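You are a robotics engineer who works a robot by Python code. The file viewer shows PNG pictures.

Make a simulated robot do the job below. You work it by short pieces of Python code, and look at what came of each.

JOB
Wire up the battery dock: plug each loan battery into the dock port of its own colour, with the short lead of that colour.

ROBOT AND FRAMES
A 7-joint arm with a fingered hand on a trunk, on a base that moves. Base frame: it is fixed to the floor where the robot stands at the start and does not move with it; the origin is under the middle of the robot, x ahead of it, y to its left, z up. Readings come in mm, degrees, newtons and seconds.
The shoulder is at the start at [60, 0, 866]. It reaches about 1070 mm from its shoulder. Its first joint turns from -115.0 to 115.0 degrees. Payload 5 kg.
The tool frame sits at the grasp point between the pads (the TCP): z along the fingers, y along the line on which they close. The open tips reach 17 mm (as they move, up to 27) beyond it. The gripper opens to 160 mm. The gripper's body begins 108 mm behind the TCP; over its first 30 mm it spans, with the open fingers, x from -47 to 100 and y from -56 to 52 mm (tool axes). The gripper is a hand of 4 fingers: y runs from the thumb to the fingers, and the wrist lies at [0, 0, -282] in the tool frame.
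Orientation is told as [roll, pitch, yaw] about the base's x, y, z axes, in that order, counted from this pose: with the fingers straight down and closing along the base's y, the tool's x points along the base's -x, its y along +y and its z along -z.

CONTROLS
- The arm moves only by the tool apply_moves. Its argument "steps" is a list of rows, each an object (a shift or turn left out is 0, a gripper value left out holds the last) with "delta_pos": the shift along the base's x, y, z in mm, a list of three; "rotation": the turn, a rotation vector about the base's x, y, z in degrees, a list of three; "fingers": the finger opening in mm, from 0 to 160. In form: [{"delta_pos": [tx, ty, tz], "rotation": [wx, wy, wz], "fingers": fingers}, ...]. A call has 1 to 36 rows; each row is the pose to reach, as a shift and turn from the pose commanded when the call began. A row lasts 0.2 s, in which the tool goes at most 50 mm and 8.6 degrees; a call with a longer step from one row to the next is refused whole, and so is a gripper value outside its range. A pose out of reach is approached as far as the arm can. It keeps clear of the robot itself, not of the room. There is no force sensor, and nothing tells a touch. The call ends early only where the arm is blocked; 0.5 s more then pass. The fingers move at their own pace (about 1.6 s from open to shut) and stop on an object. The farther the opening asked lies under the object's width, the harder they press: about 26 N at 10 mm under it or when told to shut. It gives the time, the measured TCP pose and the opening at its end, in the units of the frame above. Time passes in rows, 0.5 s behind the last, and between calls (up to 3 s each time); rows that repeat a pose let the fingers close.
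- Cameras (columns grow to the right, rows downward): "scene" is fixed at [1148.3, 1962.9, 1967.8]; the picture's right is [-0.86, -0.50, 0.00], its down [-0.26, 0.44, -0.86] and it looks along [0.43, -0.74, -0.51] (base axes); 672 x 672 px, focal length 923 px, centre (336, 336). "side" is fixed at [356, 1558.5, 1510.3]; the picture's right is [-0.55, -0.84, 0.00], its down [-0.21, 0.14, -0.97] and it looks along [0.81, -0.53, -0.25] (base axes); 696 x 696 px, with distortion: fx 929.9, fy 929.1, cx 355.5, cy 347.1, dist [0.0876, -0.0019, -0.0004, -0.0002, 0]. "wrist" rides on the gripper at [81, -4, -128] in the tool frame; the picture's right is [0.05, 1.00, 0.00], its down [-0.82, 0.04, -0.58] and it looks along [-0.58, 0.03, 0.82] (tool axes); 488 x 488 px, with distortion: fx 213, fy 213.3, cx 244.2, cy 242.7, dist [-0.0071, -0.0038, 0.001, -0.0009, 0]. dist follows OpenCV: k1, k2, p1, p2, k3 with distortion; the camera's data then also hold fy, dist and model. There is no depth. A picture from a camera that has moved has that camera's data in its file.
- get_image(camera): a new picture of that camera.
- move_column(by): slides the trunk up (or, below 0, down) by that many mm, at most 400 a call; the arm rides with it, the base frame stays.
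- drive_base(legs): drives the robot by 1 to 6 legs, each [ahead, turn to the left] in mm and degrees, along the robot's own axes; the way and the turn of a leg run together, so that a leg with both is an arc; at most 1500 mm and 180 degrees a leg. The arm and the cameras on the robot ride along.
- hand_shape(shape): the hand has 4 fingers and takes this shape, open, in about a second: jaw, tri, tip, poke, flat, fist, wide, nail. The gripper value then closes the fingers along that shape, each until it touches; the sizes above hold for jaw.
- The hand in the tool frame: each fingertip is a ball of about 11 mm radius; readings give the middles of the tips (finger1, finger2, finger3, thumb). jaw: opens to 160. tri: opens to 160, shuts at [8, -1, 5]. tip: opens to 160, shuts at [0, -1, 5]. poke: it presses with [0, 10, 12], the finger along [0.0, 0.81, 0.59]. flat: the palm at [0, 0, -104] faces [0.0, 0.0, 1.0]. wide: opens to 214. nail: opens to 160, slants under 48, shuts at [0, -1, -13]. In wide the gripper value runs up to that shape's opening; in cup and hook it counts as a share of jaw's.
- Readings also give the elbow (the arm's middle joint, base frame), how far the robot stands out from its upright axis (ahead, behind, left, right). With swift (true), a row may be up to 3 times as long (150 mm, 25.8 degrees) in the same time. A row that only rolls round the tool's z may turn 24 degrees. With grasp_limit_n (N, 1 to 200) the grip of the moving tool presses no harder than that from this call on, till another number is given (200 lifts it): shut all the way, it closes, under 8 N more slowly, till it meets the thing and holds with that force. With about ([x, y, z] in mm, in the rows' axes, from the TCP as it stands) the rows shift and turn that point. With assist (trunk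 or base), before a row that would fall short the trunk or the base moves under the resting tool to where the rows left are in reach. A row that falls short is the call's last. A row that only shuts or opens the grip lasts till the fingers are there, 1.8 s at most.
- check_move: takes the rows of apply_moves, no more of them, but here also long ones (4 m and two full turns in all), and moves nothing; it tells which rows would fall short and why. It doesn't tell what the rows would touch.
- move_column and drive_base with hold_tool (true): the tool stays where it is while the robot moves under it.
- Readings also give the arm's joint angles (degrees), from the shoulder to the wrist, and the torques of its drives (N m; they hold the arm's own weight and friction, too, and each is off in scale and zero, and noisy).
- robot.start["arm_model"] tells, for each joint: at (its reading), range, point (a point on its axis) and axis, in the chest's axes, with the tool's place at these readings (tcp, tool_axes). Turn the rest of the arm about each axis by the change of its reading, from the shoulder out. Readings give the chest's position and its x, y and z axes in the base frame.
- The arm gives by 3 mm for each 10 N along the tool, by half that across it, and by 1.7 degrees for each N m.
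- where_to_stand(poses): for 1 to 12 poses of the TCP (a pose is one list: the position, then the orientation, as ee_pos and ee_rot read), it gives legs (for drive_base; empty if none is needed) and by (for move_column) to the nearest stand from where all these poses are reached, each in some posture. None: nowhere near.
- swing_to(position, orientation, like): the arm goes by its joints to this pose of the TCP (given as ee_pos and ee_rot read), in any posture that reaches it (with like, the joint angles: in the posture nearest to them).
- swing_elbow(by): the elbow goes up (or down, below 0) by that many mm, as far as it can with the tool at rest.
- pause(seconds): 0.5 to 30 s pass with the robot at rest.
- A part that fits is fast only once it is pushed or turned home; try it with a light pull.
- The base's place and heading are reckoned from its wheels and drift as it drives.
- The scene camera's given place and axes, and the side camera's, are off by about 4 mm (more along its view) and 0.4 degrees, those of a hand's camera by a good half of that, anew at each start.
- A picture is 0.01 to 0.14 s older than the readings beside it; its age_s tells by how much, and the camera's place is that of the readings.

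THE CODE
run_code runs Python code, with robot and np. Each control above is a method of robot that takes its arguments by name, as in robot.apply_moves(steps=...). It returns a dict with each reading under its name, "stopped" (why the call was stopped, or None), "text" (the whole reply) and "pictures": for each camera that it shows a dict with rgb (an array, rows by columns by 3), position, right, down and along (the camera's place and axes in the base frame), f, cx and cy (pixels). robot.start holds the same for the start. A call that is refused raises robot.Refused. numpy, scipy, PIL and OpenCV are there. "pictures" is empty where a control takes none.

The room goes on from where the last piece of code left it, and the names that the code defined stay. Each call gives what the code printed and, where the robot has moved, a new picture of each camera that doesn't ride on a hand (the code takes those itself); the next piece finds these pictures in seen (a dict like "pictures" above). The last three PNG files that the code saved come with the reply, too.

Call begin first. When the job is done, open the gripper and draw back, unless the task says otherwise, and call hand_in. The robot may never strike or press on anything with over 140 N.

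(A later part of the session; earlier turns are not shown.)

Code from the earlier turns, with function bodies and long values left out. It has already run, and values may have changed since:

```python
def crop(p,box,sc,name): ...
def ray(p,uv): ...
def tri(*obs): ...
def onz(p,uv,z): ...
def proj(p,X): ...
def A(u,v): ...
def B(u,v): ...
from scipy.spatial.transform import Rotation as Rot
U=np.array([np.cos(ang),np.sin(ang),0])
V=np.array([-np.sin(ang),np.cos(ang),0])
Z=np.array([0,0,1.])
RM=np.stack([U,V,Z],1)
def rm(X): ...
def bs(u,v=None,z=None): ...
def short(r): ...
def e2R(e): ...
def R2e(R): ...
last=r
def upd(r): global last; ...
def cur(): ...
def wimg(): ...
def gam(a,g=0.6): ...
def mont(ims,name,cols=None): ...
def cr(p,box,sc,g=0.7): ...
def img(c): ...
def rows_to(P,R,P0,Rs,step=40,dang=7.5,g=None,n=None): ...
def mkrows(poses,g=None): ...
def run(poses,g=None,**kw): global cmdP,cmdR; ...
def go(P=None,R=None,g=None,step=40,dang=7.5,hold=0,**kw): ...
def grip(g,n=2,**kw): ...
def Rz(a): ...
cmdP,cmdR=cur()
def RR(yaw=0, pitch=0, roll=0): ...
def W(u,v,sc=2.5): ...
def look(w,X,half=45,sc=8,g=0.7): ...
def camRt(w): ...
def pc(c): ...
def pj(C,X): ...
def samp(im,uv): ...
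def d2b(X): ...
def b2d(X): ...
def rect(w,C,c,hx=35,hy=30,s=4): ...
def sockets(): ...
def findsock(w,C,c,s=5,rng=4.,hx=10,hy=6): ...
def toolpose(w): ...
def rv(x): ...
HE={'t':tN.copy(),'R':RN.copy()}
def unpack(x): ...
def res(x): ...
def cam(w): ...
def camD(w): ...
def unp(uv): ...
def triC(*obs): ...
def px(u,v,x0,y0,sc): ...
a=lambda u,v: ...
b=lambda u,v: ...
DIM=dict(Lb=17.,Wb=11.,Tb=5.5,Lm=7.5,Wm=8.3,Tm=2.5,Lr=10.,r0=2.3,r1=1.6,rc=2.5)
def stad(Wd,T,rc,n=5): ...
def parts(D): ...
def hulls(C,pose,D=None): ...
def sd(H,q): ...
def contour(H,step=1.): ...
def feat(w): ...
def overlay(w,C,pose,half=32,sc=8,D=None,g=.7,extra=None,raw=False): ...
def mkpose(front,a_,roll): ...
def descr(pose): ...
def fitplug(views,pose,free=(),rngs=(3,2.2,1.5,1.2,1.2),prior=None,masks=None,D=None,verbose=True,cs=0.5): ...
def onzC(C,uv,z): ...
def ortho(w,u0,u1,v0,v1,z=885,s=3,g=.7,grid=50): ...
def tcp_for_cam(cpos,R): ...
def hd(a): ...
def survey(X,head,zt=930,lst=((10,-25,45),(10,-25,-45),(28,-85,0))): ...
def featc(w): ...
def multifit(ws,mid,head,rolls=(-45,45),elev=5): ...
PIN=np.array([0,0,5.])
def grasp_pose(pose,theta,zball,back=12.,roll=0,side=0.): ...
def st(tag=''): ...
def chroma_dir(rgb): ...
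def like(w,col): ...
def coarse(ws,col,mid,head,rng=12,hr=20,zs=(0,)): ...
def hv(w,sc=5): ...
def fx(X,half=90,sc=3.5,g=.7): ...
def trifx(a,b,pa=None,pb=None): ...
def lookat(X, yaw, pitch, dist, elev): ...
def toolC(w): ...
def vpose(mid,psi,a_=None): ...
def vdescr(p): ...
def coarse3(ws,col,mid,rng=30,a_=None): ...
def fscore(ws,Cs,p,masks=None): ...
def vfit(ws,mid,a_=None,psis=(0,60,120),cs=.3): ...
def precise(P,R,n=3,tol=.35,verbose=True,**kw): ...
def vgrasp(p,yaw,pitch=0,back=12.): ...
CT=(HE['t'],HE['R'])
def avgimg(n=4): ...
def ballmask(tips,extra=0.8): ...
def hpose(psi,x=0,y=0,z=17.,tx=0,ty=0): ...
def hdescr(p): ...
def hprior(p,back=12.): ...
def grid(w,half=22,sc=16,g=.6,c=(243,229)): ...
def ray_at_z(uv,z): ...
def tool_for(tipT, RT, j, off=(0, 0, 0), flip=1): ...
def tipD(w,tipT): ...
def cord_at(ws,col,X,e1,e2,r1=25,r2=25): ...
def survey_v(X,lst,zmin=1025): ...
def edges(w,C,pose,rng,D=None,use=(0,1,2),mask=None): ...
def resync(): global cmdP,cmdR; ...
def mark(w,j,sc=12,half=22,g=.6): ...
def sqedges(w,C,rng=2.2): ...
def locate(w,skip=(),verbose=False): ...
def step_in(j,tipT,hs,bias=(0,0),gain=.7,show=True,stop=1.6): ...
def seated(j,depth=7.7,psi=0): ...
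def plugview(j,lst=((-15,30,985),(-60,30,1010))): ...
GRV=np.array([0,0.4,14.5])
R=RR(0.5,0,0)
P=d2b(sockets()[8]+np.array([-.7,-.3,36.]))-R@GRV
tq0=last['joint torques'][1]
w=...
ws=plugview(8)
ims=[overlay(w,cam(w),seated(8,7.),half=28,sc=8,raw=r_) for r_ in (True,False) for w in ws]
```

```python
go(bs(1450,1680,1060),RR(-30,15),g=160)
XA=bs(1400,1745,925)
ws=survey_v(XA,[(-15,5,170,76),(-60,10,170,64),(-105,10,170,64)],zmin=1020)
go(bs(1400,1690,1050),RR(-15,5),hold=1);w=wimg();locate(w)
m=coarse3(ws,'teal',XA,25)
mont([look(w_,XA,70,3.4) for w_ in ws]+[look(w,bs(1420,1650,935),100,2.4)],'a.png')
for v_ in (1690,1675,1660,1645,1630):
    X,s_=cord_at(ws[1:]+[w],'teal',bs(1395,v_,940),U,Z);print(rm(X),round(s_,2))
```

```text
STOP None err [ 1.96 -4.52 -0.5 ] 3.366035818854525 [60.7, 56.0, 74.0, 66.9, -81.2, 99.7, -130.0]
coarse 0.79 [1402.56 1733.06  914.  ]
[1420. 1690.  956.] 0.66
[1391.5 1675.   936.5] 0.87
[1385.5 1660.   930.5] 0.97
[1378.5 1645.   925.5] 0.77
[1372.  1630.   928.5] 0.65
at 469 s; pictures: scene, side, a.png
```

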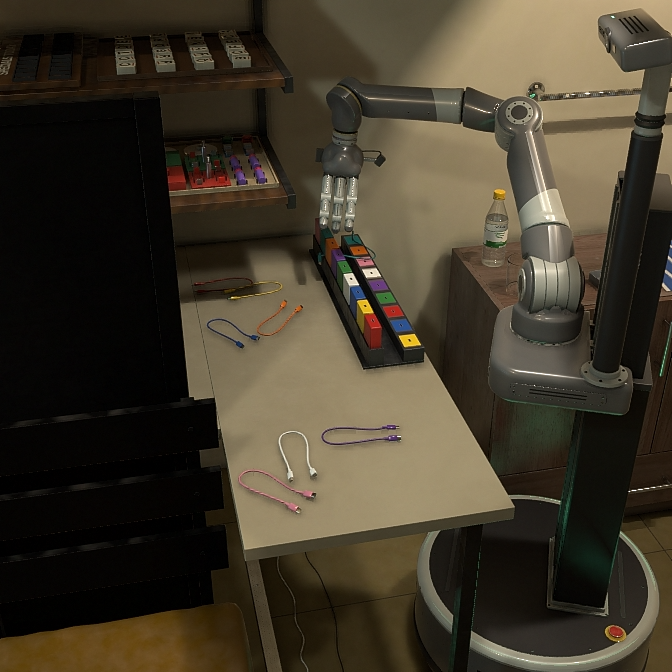

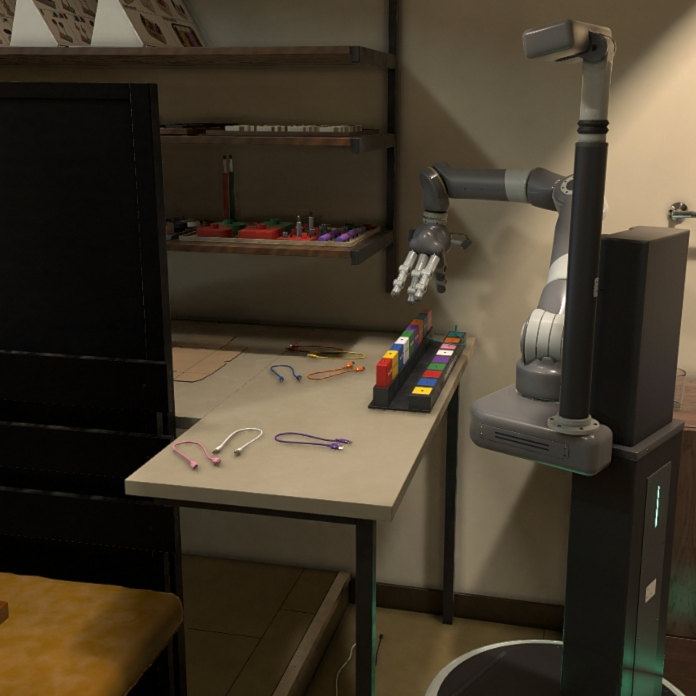

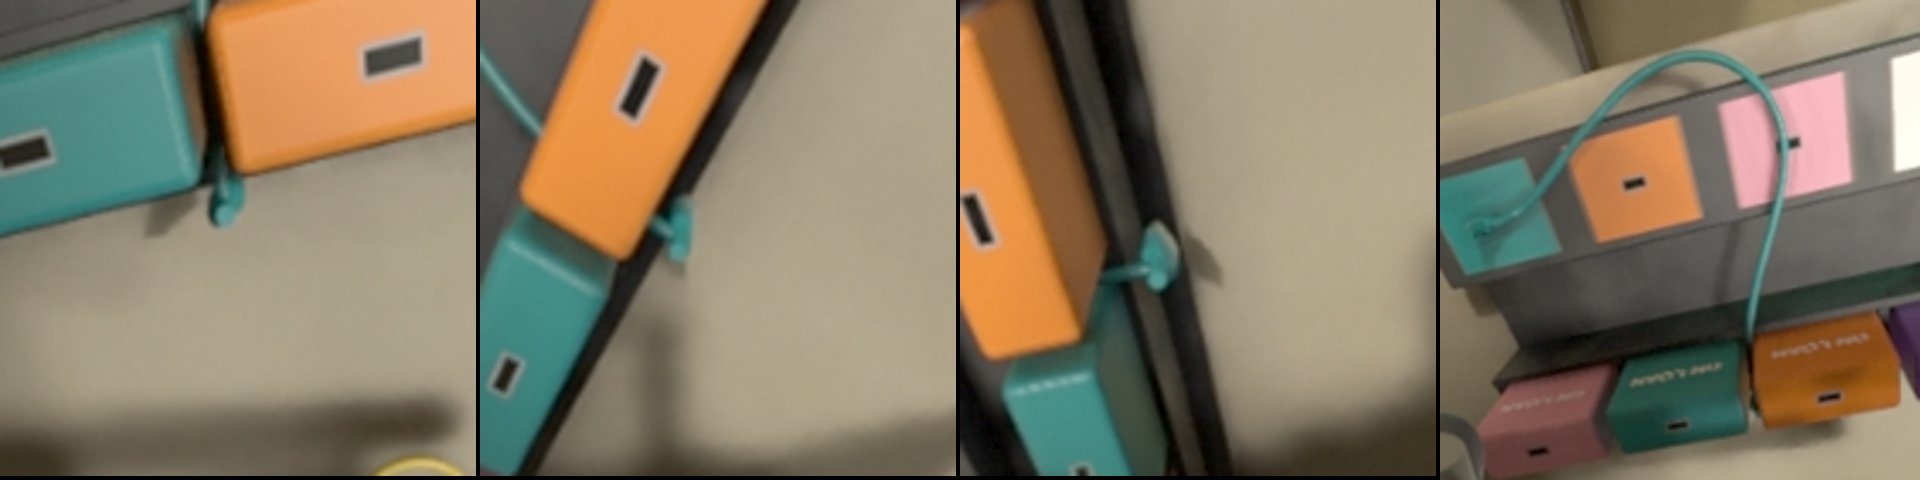

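```python
def seg(a,b,r,n): return [(*(np.array(a)+(np.array(b)-np.array(a))*t),r) for t in np.linspace(0,1,n)]
BODY=np.array([(x,y,z,32) for x in (-20,20) for y in (-26,26) for z in (-125,-145)]+[(-52,0,-137,16),(88,-4,-137,20),(62,-2,-138,12)]+seg((0,0,-175),(0,0,-215),38,3)+seg((0,0,-235),(0,0,-290),58,3))
def fingers(gap=10,shut=False,shape='tip'):
    t=np.clip((gap-10)/150,0,1);o=gap/2
    zt=0 if shape=='tip' or gap>55 else -18
    S=seg((0,-33,-99),(0,-61-22*t,-47-5*t),14,4)+seg((0,-61-22*t,-47-5*t),(0,-o-32+15*t,-13-8*t),13,3)+seg((0,-o-32+15*t,-13-8*t),(0,-o-12.5,4+zt),12.5,3)+[(0,-o-18,14+zt*.9,4.5)]
    S+=seg((0,30,-99),(0,47+18*t,-42-8*t),12,4)+seg((0,47+18*t,-42-8*t),(0,o+25-15*t,-10-8*t),11,3)+seg((0,o+25-15*t,-10-8*t),(0,o+10,6+zt),10,3)
    for x in (-30,30):
        S+=seg((x,30,-99),(x,70,-58),12,4)+seg((x,70,-58),(x,124,-14),11,5)
        if shut:S+=seg((x,68,-55),(x,100,4),11,5)
    return np.array(S)
FURN={'shelf1':((1228,1820,1140),(1720,3200,1300)),'shelf2':((1228,1820,1400),(1720,3200,1500)),'shelf3':((1228,1820,1650),(1720,3200,1900)),'wall':((1700,0,0),(1900,4000,2500)),'panel':((740,2100,0),(810,3200,1560)),'chair':((100,2090,0),(760,3200,1000)),'bottle':((1430,1100,700),(1600,1270,1015)),'cabinet':((1210,200,0),(1700,1292,910))}
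DOCKB={'bats':((940,1695,883),(1536,1723,981)),'bar':((938,1596,883),(1536,1651,921)),'desk':((452,1579,855),(1700,2056,883)),'desk2':((790,2056,855),(1700,3000,883))}
def clearance(P,R,boxes,gap=None,shut=False,shape='tip'):
    S=np.r_[BODY,fingers(last['finger_gap'] if gap is None else gap,shut,shape)];X=(P+S[:,:3]@R.T)@RM;out={}
    for k,(lo,hi) in boxes.items():
        d=np.maximum(np.array(lo)-X,X-np.array(hi));dist=np.linalg.norm(np.maximum(d,0),axis=1)+np.minimum(d.max(1),0)-S[:,3];i=dist.argmin();out[k]=(round(float(dist[i]),1),S[i,:3].round().astype(int).tolist())
    return out
def worst(P,R,boxes,**kw):
    c=clearance(P,R,boxes,**kw);k=min(c,key=lambda k:c[k][0]);return k,*c[k]
P,R=lookat(XA,-15,5,170,76);P[2]=max(P[2],1020);print('that view:',worst(P,R,FURN,gap=160))
_run0=run
def run(poses,g=None,**kw):
    for P,R in poses:
        k,d,s_=worst(P,R,FURN,gap=max(g or 0,last['finger_gap']))
        if d<8: raise RuntimeError(f'too close to {k} {d} {s_} at {rm(P)}')
    return _run0(poses,g,**kw)
X0=bs(1388,1665,928)
ws=survey_v(X0,[(5,28,150,45),(-50,28,150,45),(-85,15,150,60)],zmin=1015)
for v_ in (1685,1675,1665,1655,1645):
    X,s_=cord_at(ws,'teal',bs(1388,v_,928),U,Z,15,15);print(rm(X),round(s_,2))
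mont([look(w_,X0,70,3.4) for w_ in ws],'a.png')
```

```text
that view: ('shelf1', -30.0, [-52, 0, -137])
[1397.5 1685.   930.5] 0.81
[1393. 1675.  931.] 0.98
[1388.  1665.   930.5] 0.99
[1383.  1655.   930.5] 0.99
[1377.5 1645.   928. ] 0.95
at 474 s; pictures: scene, side, a.png
```

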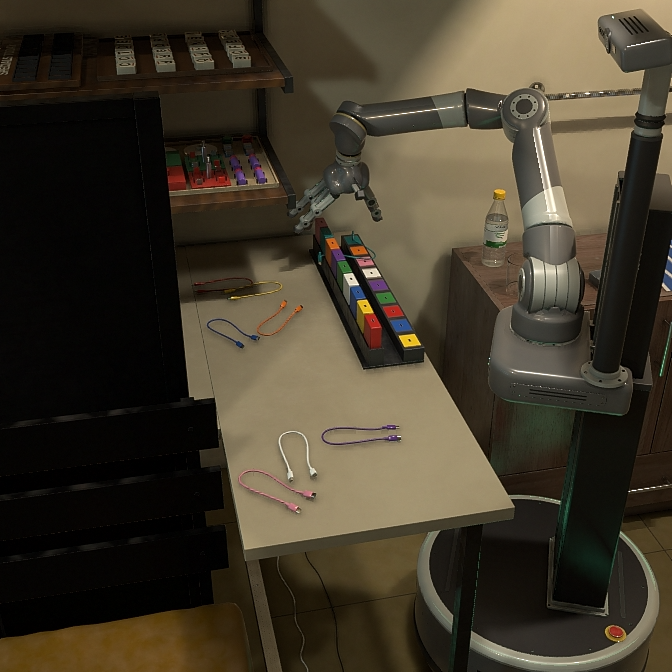

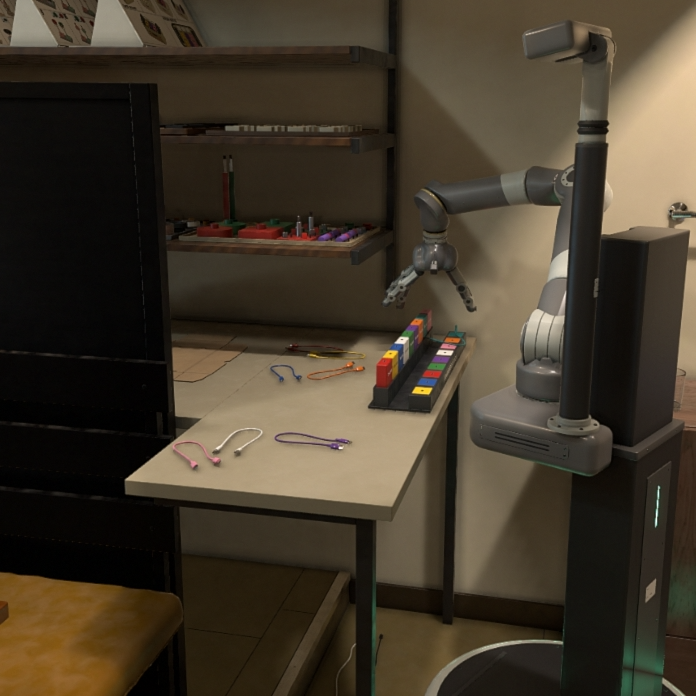

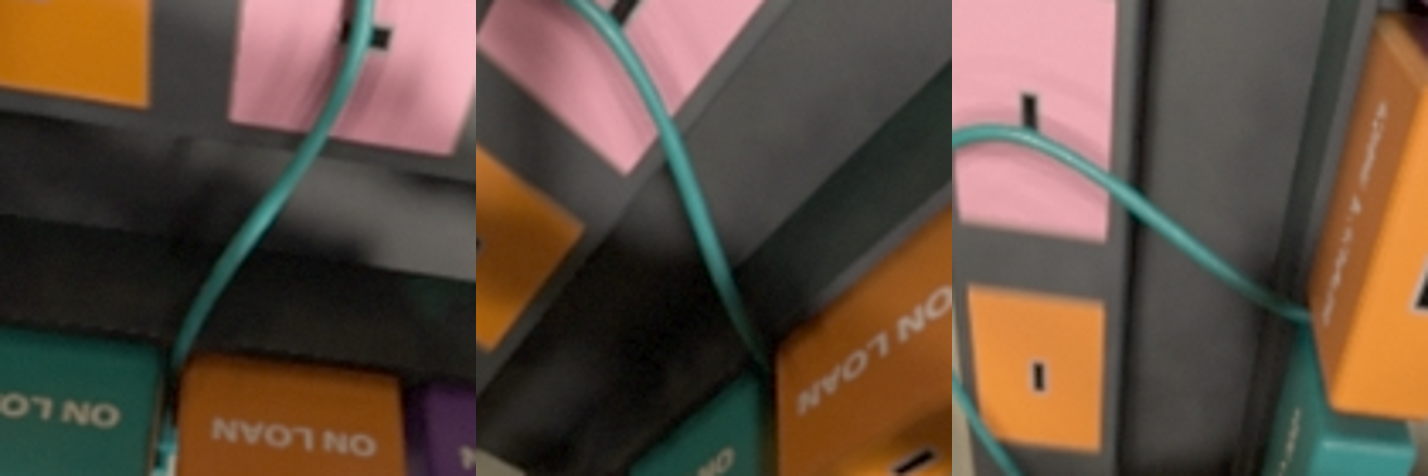

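```python
X=bs(1389,1667,930.5);res_=[]
for ya in range(-30,31,5):
    for pi in (0,10,20,30):
        for ro in (0,5,10,15):
            R=RR(ya,pi,ro);P=X-R@PIN;k,d,s_=worst(P,R,{**DOCKB,**FURN},gap=16,shut=True);res_.append((d,ya,pi,ro,k,s_))
for ya in range(-30,31,5): print(max(r for r in res_ if r[1]==ya))
```

```text
(-7.3, -30, 10, 15, 'bats', [30, 124, -14])
(-7.1, -25, 0, 10, 'bats', [-30, 84, -26])
(-10.3, -20, 0, 15, 'bats', [-30, 84, -26])
(-16.1, -15, 0, 15, 'bats', [-30, 92, -11])
(-12.1, -10, 30, 15, 'bats', [-30, 100, 4])
(-3.9, -5, 30, 15, 'bats', [-30, 100, 4])
(4.4, 0, 30, 15, 'bats', [-30, 100, 4])
(6.8, 5, 30, 15, 'bar', [30, 100, 4])
(7.5, 10, 20, 15, 'bar', [0, 18, 6])
(6.4, 15, 20, 15, 'bats', [0, -62, -47])
(3.9, 20, 30, 15, 'bats', [0, -39, -13])
(-0.3, 25, 30, 10, 'bar', [30, 100, 4])
(-3.4, 30, 30, 10, 'bats', [0, -62, -47])
at 474 s; pictures: none, as the robot has not moved
```

```python
R=RR(4,28,14);P=X-R@PIN;print(worst(P,R,{**DOCKB,**FURN},gap=18,shut=True))
go(P+Z*80,R,g=18);grip(18,6);short(last)
go(P+Z*20,step=10);go(P,step=5,hold=1);w=precise(P,R,n=2);ims=[hv(w,4)]
grip(1,3,grasp_limit_n=6);st();ims.append(hv(wimg(),4))
go(cmdP+Z*35+V*4+U*6,step=4,hold=1);ims.append(hv(wimg(),4))
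go(cmdP+Z*35+V*4,step=4,hold=2);st();ims+=fx(bs(1390,1700,975),35,5.7)
mont(ims,'a.png')
```

```text
('bar', 6.6, [30, 100, 4])
{'stopped': None, 'clock': 478.4, 'ee_pos': [2165.7, 114.1, 1014.6], 'ee_rot': [14.0, -28.3, 46.7], 'finger_gap': 18.2, 'joint angles': [91.1, 68.5, 93.0, 84.2, -70.3, 96.2, -158.2], 'robot x, y, heading': [1536.9, 239.5, 18.1], 'elbow': [1739.8, -75.9, 1207.0], 'chest position': [1538.8, 239.7, 1063.5]}
 prec (1, 143) [-0.93  0.86  1.1 ] [-0.24 -0.03  0.16]
 prec (2, 144) [-0.75  1.64 -0.41] [ 0.13  0.18 -0.11]
 err [ 1.28 -1.31  0.42] rot [ 0.21 -0.05  0.05] gap 0.0 tips [[-0.5, 9.4, 8.3], [0.0, -14.4, 5.7]] idle -8.8 -9.1 tq [0.42, -24.17, 12.3, -1.93, 1.29, 0.21, 0.19]
 err [ 1.56 -1.09 -0.18] rot [ 0.12 -0.01 -0.13] gap 0.0 tips [[-0.5, 9.4, 8.3], [0.0, -14.4, 5.7]] idle -2.3 -1.9 tq [0.71, -24.71, 11.73, -2.73, 1.28, 0.21, 0.21]
at 489 s; pictures: scene, side, a.png
```

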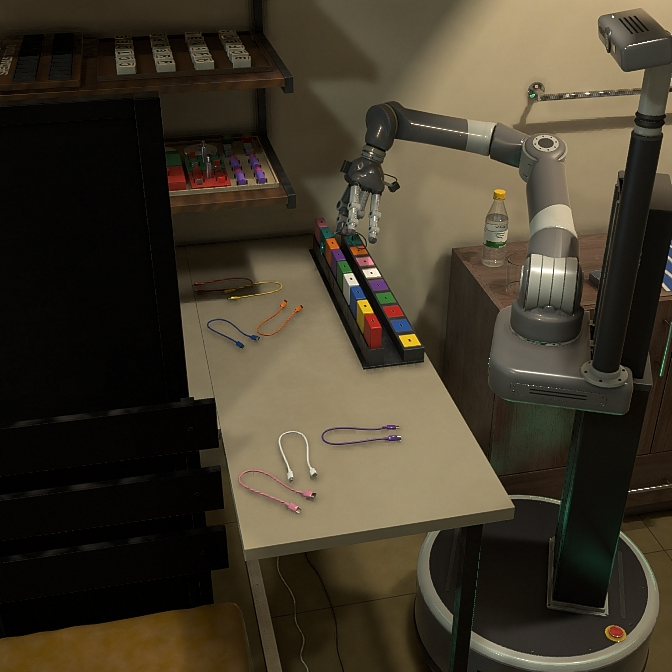

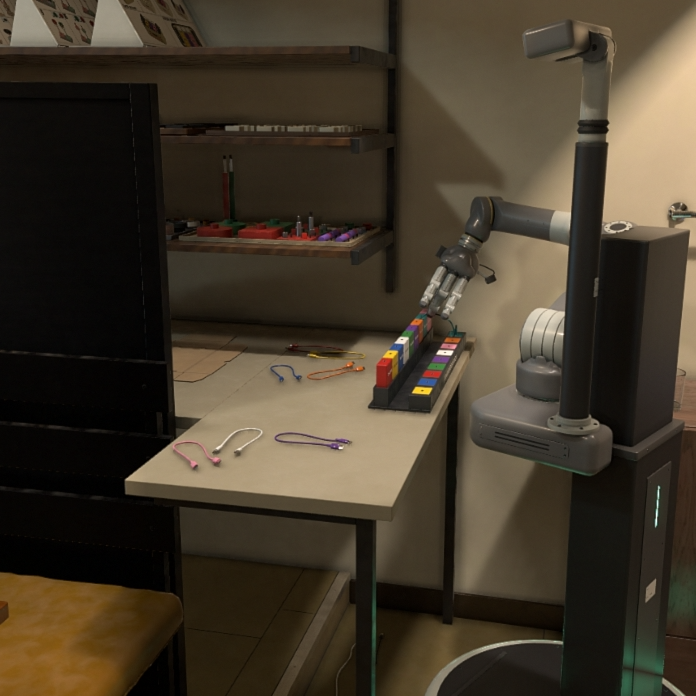

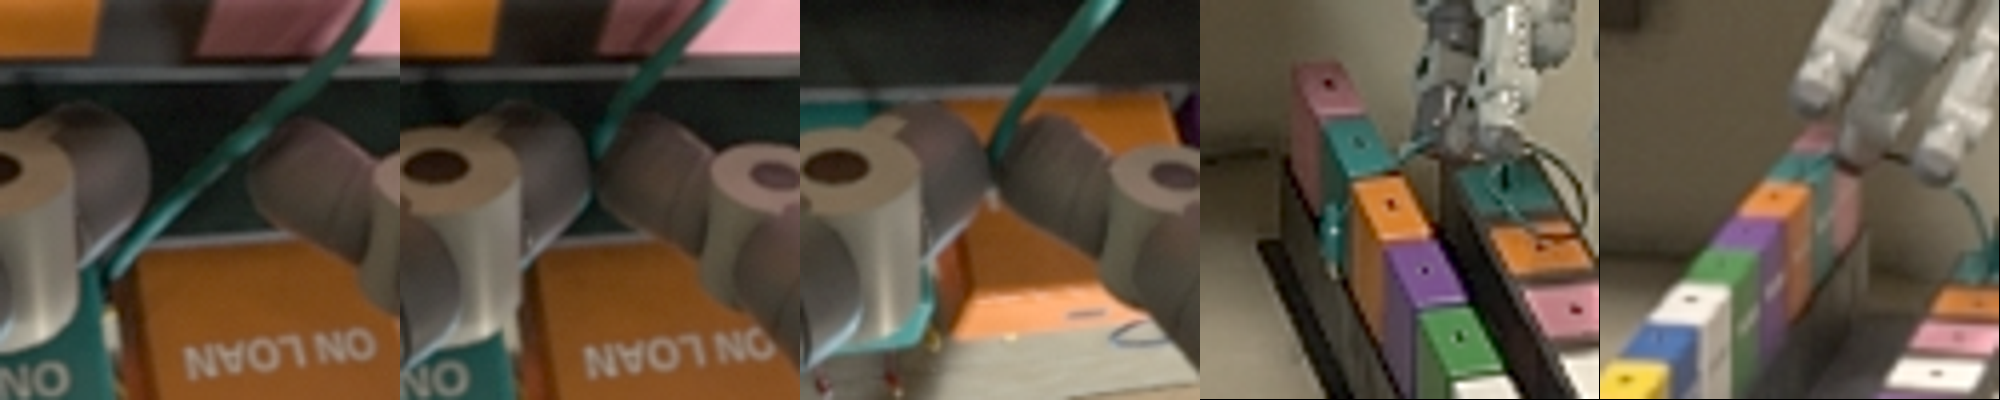

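```python
def pin_to(u,v,z,R=None,**kw):
    R=cmdR if R is None else R;return go(bs(u,v,z)-R@PIN,R,**kw)
pin_to(1397,1700,1045,step=5,hold=2);ims=fx(bs(1390,1700,985),35,5.7)
pin_to(1355,1700,1045,step=5,hold=2)
pin_to(1355,1678,990,step=5,hold=2);ims+=fx(bs(1390,1700,985),35,5.7);w=wimg()
mont(ims+[cr(w,(144,150,344,350),2)],'a.png')
```

```text
at 497 s; pictures: scene, side, a.png
```

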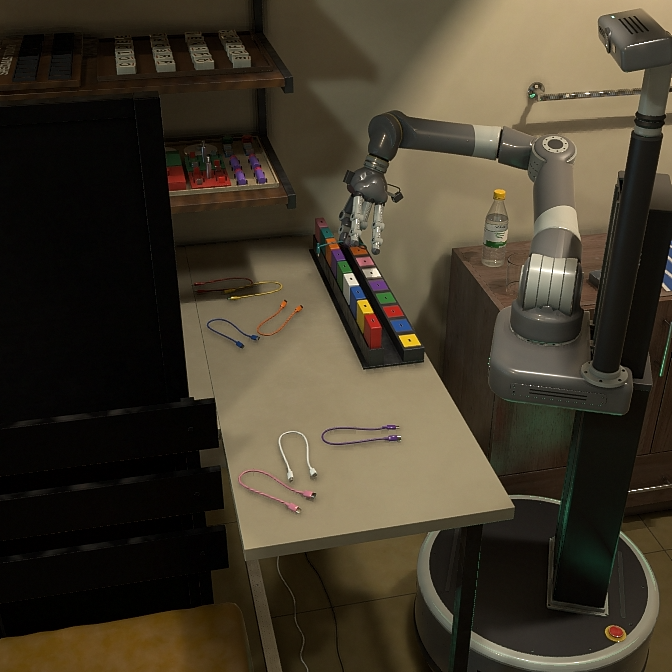

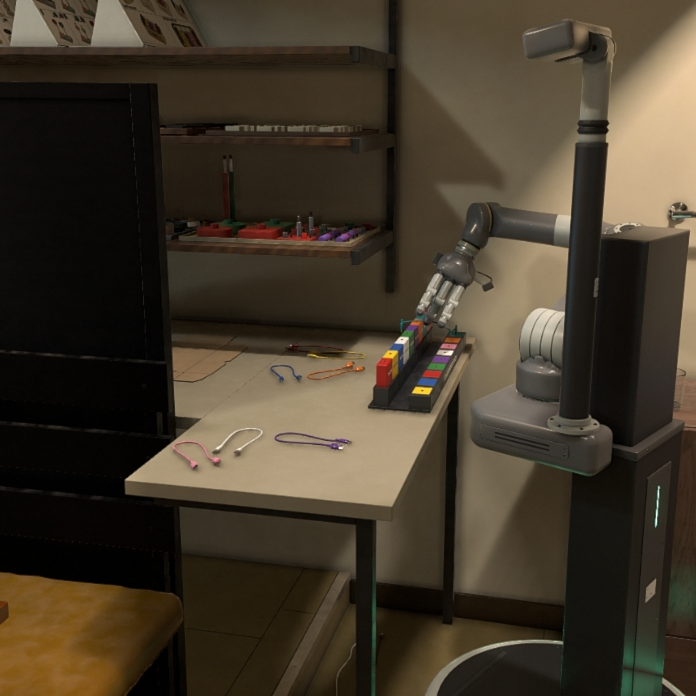

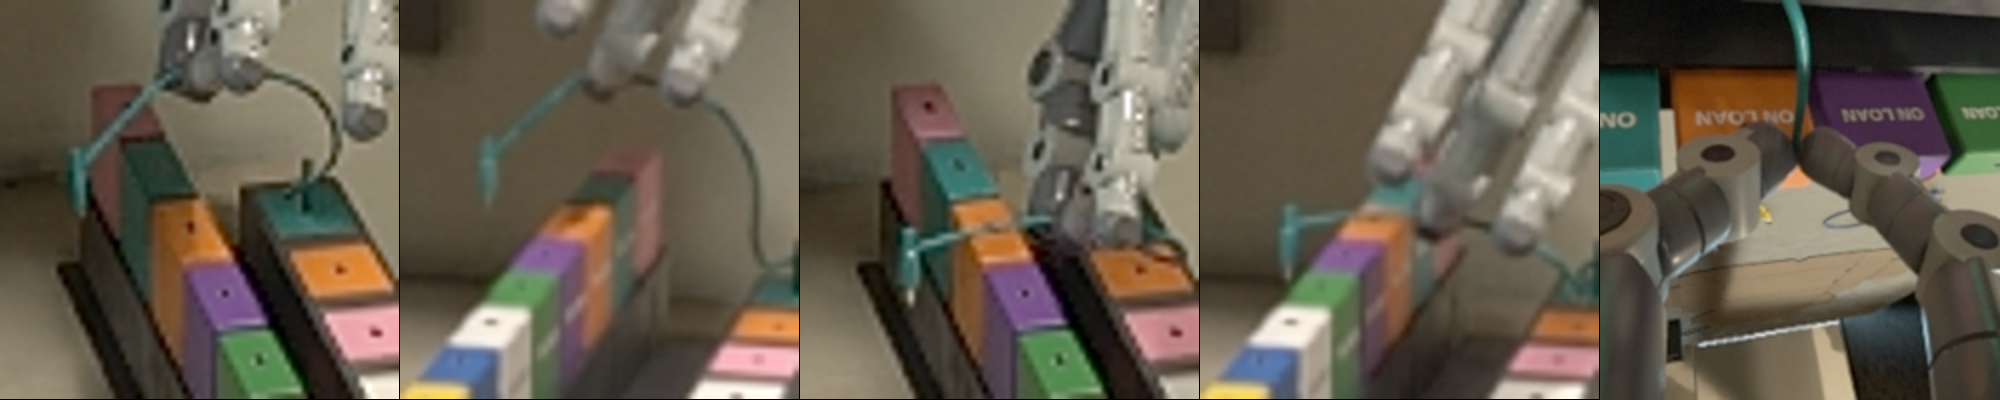

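```python
pin_to(1355,1673,984,step=4,hold=1)
grip(20,4,grasp_limit_n=200)
go(cmdP+Z*60,step=10);go(bs(1370,1680,1070),RR(-25,15),g=160);short(last)
upd(robot.swing_elbow(by=150));short(last);resync()
def safe_view(X,ya,pi,dist,el,zmin):
    for dpi in range(0,31,5):
        P,R=lookat(X,ya,pi+dpi,dist,el);P[2]=max(P[2],zmin)
        if worst(P,R,FURN,gap=160)[1]>12 and worst(P,R,DOCKB,gap=160)[1]>26:return P,R
    return None
def survey_v(X,lst,zmin=1025):
    ws=[]
    for ya,pi,dist,el in lst:
        v=safe_view(X,ya,pi,dist,el,zmin)
        if v is None: print('skip view',ya);continue
        go(*v,hold=1);w=wimg();locate(w);ws.append(w)
    return ws
XA=bs(1372,1742,968)
ws=survey_v(XA,[(-15,15,135,66),(-60,20,135,55),(-105,20,135,55)])
m=coarse3(ws,'teal',XA,25)
pA,CA=vfit(ws,m)
mont([overlay(w,C,pA,sc=6) for w,C in zip(ws,CA)]+[overlay(w,C,pA,sc=6,raw=True) for w,C in zip(ws,CA)],'a.png',3)
```

```text
{'stopped': None, 'clock': 503.3, 'ee_pos': [2162.5, 138.2, 1068.4], 'ee_rot': [0.0, -15.0, 18.0], 'finger_gap': 158.2, 'joint angles': [90.8, 48.6, 92.8, 94.6, -75.5, 88.1, -111.2], 'robot x, y, heading': [1536.9, 239.5, 18.1], 'elbow': [1718.4, -6.4, 1323.2], 'chest position': [1538.6, 239.5, 1064.3]}
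{'stopped': None, 'clock': 505.6, 'ee_pos': [2162.4, 139.1, 1069.2], 'ee_rot': [0.1, -15.2, 18.1], 'finger_gap': 159.3, 'joint angles': [65.0, 17.0, 38.1, 94.6, -22.3, 69.0, -137.1], 'robot x, y, heading': [1536.9, 239.5, 18.1], 'elbow': [1711.0, 170.0, 1427.7], 'chest position': [1538.5, 239.8, 1063.9]}
skip view -15
skip view -105
coarse 0.9 [1369.17 1741.9   967.  ]
   0 mid [1371.37 1742.89  967.41] tilt(u,v) 1.1 3.0 psi 23.9 score 0.270
   60 mid [1375.32 1745.26  958.45] tilt(u,v) -4.9 0.7 psi 37.4 score 0.342
   120 mid [1372.73 1742.7   964.32] tilt(u,v) -1.5 -0.8 psi 1.4 score 0.481
at 507 s; pictures: scene, side, a.png
```

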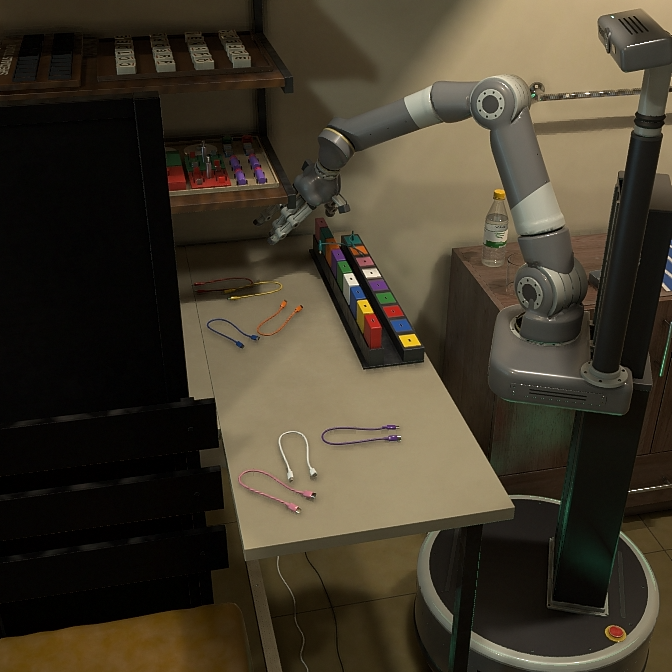

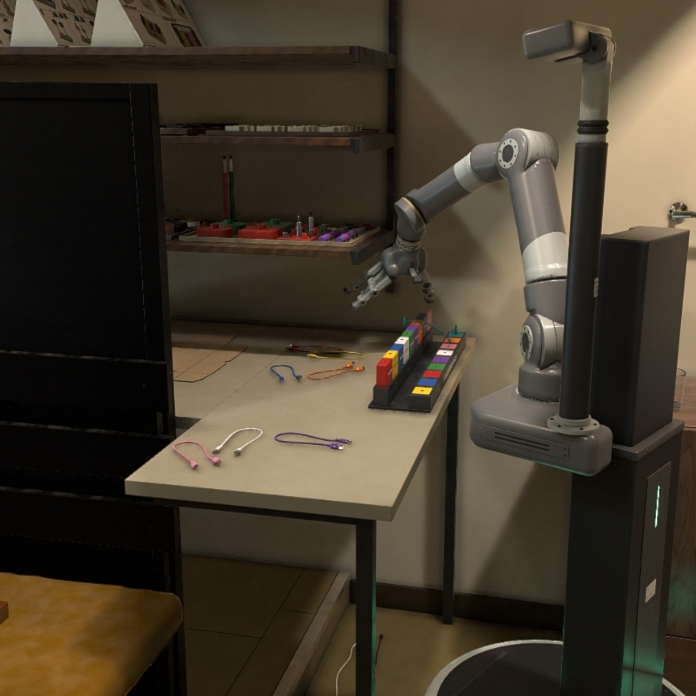

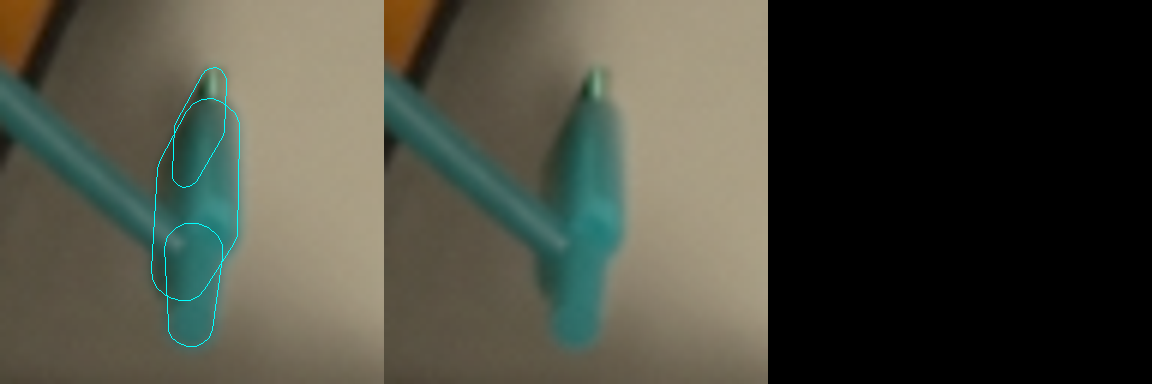

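```python
def safe_view(X,az,el,zmin,gap=160,dmin=125):
    # az: heading (room) in which the camera looks at X
    for dist in range(dmin,230,12):
        c=X-hd(az)*dist*np.cos(np.radians(el))+Z*dist*np.sin(np.radians(el));best=None
        for dya in (0,-15,15,-30,30,-45,45):
            ya=az-90+dya
            if not -170<ya<8: continue
            for pi in (20,10,30,0,40):
                R=RR(ya,pi);P=tcp_for_cam(c,R)
                if P[2]<zmin: continue
                q=pj((c,R@HE['R']),X)
                if not(110<q[0]<380 and 55<q[1]<205): continue
                if worst(P,R,FURN,gap=gap)[1]>11 and worst(P,R,DOCKB,gap=gap)[1]>26:return P,R
    return None
def survey_v(X,lst,zmin=1015):
    ws=[]
    for az,el in lst:
        v=safe_view(X,az,el,zmin)
        if v is None: print('skip view',az,el);continue
        hop(*v);w=wimg();locate(w);ws.append(w)
    return ws
def hop(P,R,**kw):
    # straight if clear, else by way of a raised/front point
    for mid in (None,Z*35-V*25,Z*60-V*70):
        pts=[(P,R)] if mid is None else [((P+cmdP)/2+mid,Rot.from_matrix([R,cmdR]).mean().as_matrix()),(P,R)]
        ps=[];p0=(cmdP,cmdR)
        for p in pts: ps+=rows_to(p[0],p[1],*p0);p0=p
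        if all(worst(a,b,FURN,gap=160)[1]>8.5 and worst(a,b,DOCKB,gap=160)[1]>15 for a,b in ps): return run(ps+[ps[-1]],**kw)
    raise RuntimeError('no hop')
ws+=survey_v(XA,[(-10,55),(110,62)])
pA,CA=vfit(ws,bs(1372.7,1742.7,964.3),psis=(0,))
mont([overlay(w,C,pA,sc=6) for w,C in zip(ws,CA)]+[overlay(w,C,pA,sc=6,raw=True) for w,C in zip(ws,CA)],'a.png',3)
```

```text
0 mid [1372.2  1741.    967.14] tilt(u,v) -0.2 0.0 psi 6.6 score 0.874
at 514 s; pictures: scene, side, a.png
```

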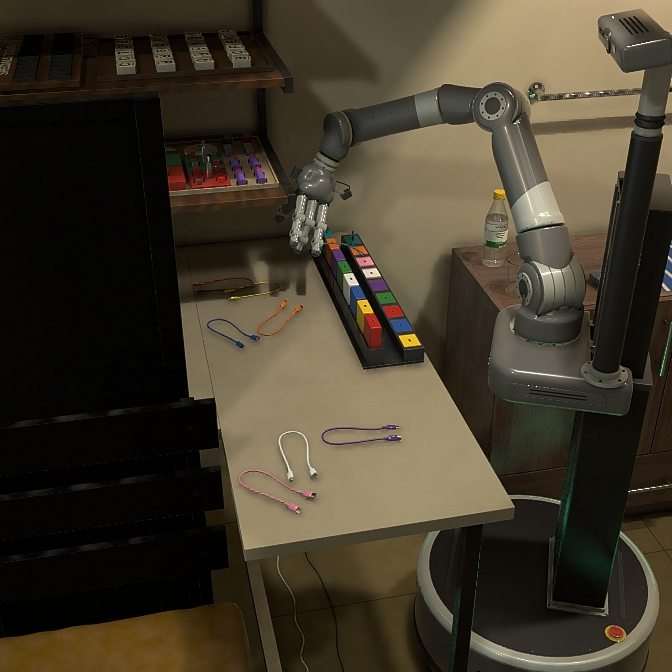

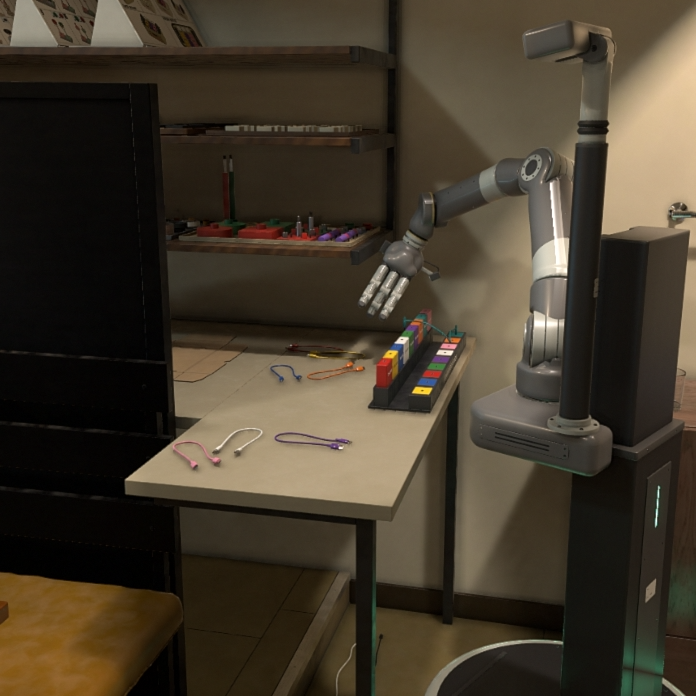

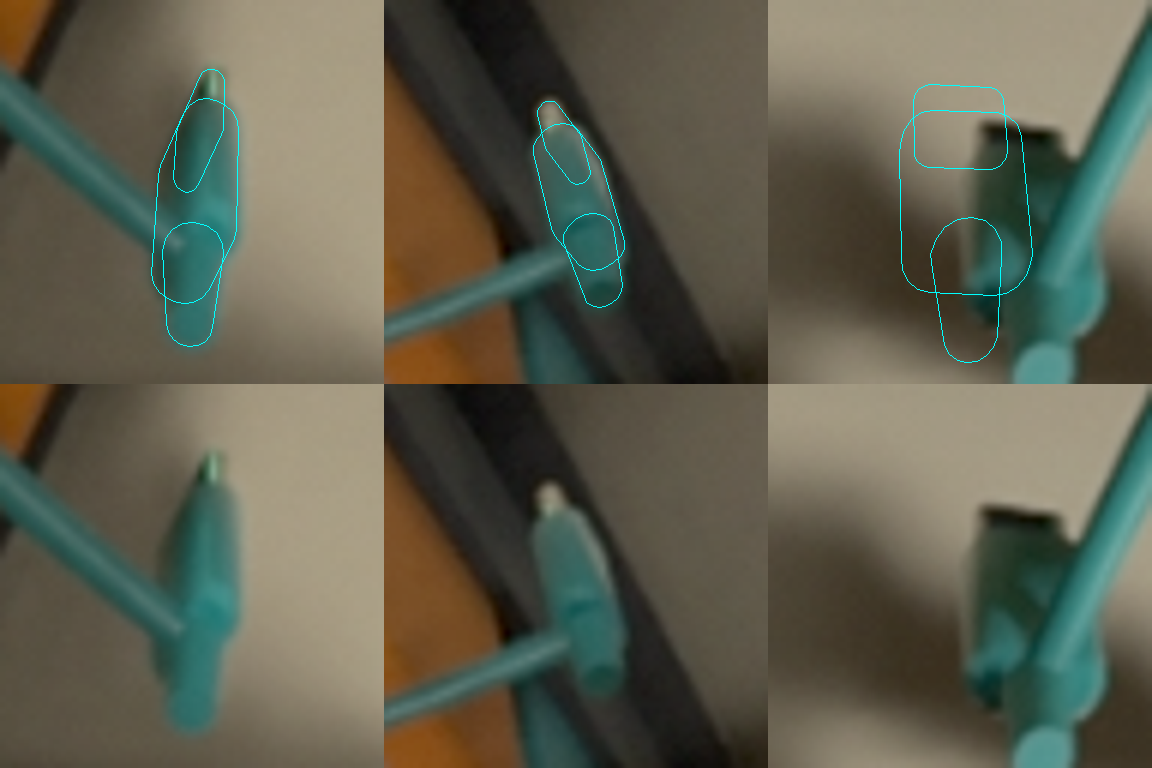

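```python
upd(robot.pause(seconds=2));w3=wimg();locate(w3,verbose=True)
ws2=[w3]+survey_v(XA,[(50,55),(-10,55)])
m=coarse3(ws2,'teal',XA,20)
pA,CA=vfit(ws2,m,psis=(0,))
mont([overlay(ws[2],cam(ws[2]),pA,sc=6)]+[overlay(w,C,pA,sc=6) for w,C in zip(ws2,CA)],'a.png',4)
```

```text
loc [] 0 [0. 0. 0.] [0. 0. 0.] res []
coarse 0.9 [1365.72 1739.65  972.  ]
   0 mid [1367.88 1740.67  972.07] tilt(u,v) 0.8 -1.3 psi 2.0 score 1.038
at 522 s; pictures: scene, side, a.png
```

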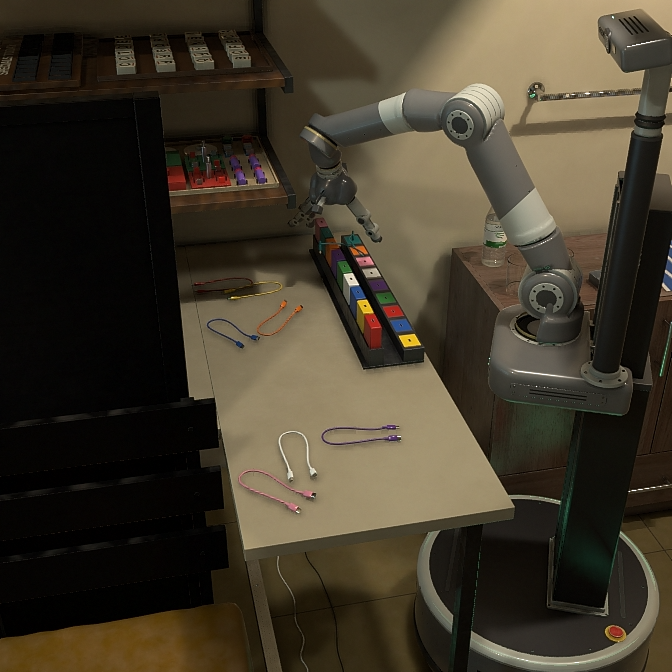

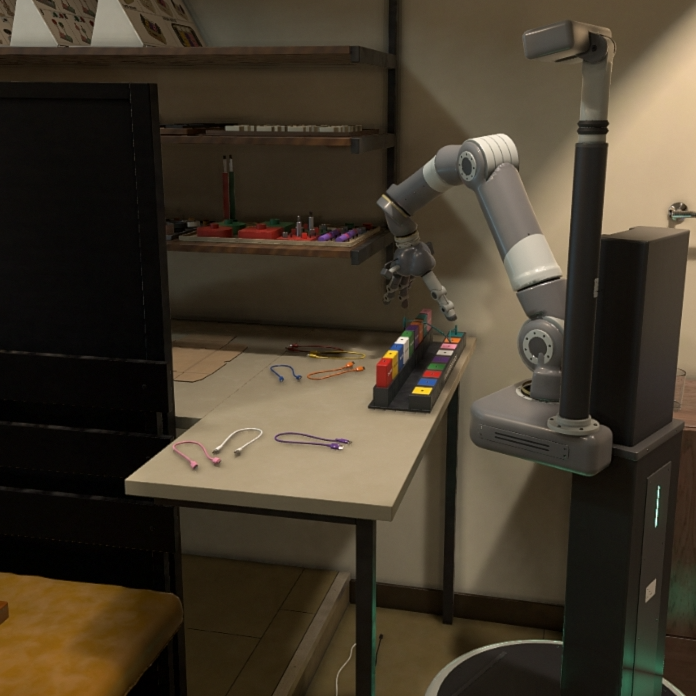

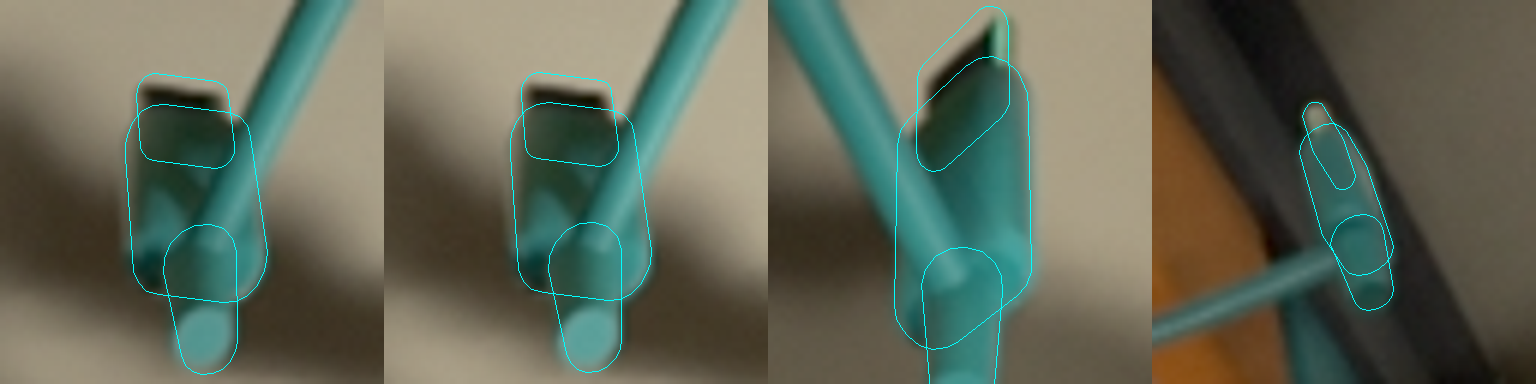

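```python
allv=ws+ws2[1:]
print([w_['ns'] for w_ in allv])
p,D,Cs=fitplug([(w_,cam(w_)) for w_ in allv],pA,free=('Lb','Lm','Lr','Wb','Tb','Wm','Tm','r1'),rngs=(3,2,1.6,1.6,1.6,1.3,1.2),cs=.4,D={**DIM,'Lm':6.5})
print(vdescr(p),{k:round(float(v),2) for k,v in D.items()},[rm(c[0]-cam(w_)[0]) for c,w_ in zip(Cs,allv)])
mont([overlay(w_,C,p,sc=5,half=38,D=D) for w_,C in zip(allv,Cs)],'a.png',5)
```

```text
[(0, 56), (1, 145), (0, 0), (1, 1), (3, 140)]
fit n [92, 68, 111, 147, 69] rms 0.23 sig [0.25 0.19 0.47 0.49 0.13 0.15]
mid [1367.76 1740.72  973.57] tilt(u,v) -0.1 0.1 psi 5.0 {'Lb': 15.27, 'Wb': 9.9, 'Tb': 6.01, 'Lm': 7.71, 'Wm': 8.22, 'Tm': 2.39, 'Lr': 9.78, 'r0': 2.9, 'r1': 2.23, 'rc': 2.6} [array([-0.58,  0.63,  0.35]), array([ 0.09,  0.43, -0.31]), array([-0.05,  0.15,  0.36]), array([0.01, 0.61, 0.08]), array([ 0.03,  0.25, -0.28])]
at 522 s; pictures: a.png
```

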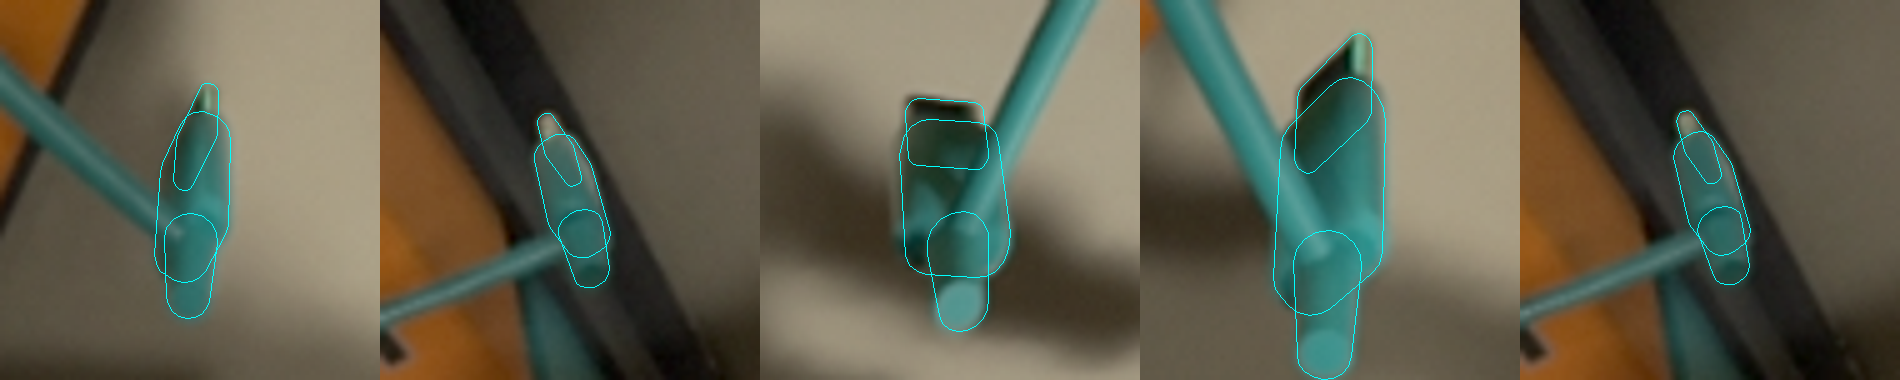

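```python
DIM.update(Lb=15.4,Lr=9.8,Wb=10.3,Tb=6.,Tm=2.5,Wm=8.2,r1=2.2)
def grasp_hanging(pA,yaw,back=11.5,roll=4.5,pitch=0,F=8,lift=25):
    Rg=RR(yaw,pitch,roll);Pg=pA[0]-back*pA[1][:,0]-Rg@PIN
    print('clear',worst(Pg,Rg,{**DOCKB,**FURN},gap=20),worst(Pg,Rg,DOCKB,gap=8,shut=True))
    hop(Pg+Z*65,Rg,g=20);grip(20,6)
    go(Pg+Z*22,step=10,hold=1);w=precise(Pg+Z*22,Rg,n=2,verbose=False)
    go(cmdP-Z*22,step=5,hold=1);w=precise(Pg,Rg,n=4,tol=.5)
    ims=[overlay(w,cam(w),pA,half=26,sc=7)]
    grip(3,1,grasp_limit_n=F);st('shut');w=wimg();locate(w);ims.append(overlay(w,cam(w),pA,half=26,sc=7))
    go(cmdP+Z*lift,step=7,hold=1);st('up');w=avgimg(3);ims.append(overlay(w,CT,hpose(90,z=16.5,y=-.9,ty=-4.5),half=26,sc=7))
    return ims
pA=vpose(bs(1367.8,1740.7,973.6),5)
ims=grasp_hanging(pA,3)
mont(ims,'a.png')
```

```text
clear ('bats', 6.4, [0, -22, 4]) ('bats', -6.0, [30, 100, 4])
 prec (3, 117) [-0.04 -0.33 -0.5 ] [0.13 0.2  0.14]
 prec (3, 121) [-0.33  0.47 -0.2 ] [ 0.11  0.21 -0.35]
 prec (3, 115) [-0.58  0.34 -0.06] [ 0.01 -0.3   0.16]
 prec (3, 114) [ 0.75 -0.33  0.19] [-0.39  0.27  0.14]
shut err [-0.18 -0.76 -0.88] rot [0.5  0.02 0.22] gap 9.1 tips [[-0.5, 12.7, 5.8], [0.1, -17.2, 4.2]] idle -5.1 -5.1 tq [0.82, -26.73, 2.15, -8.07, -0.03, 0.28, 0.12]
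up err [-0.81  1.2  -1.08] rot [0.5  0.02 0.22] gap 8.6 tips [[0.3, 13.1, 5.6], [0.1, -17.2, 4.2]] idle 5.4 3.4 tq [0.49, -26.24, 1.93, -8.34, -0.14, 0.36, 0.08]
at 535 s; pictures: scene, side, a.png
```

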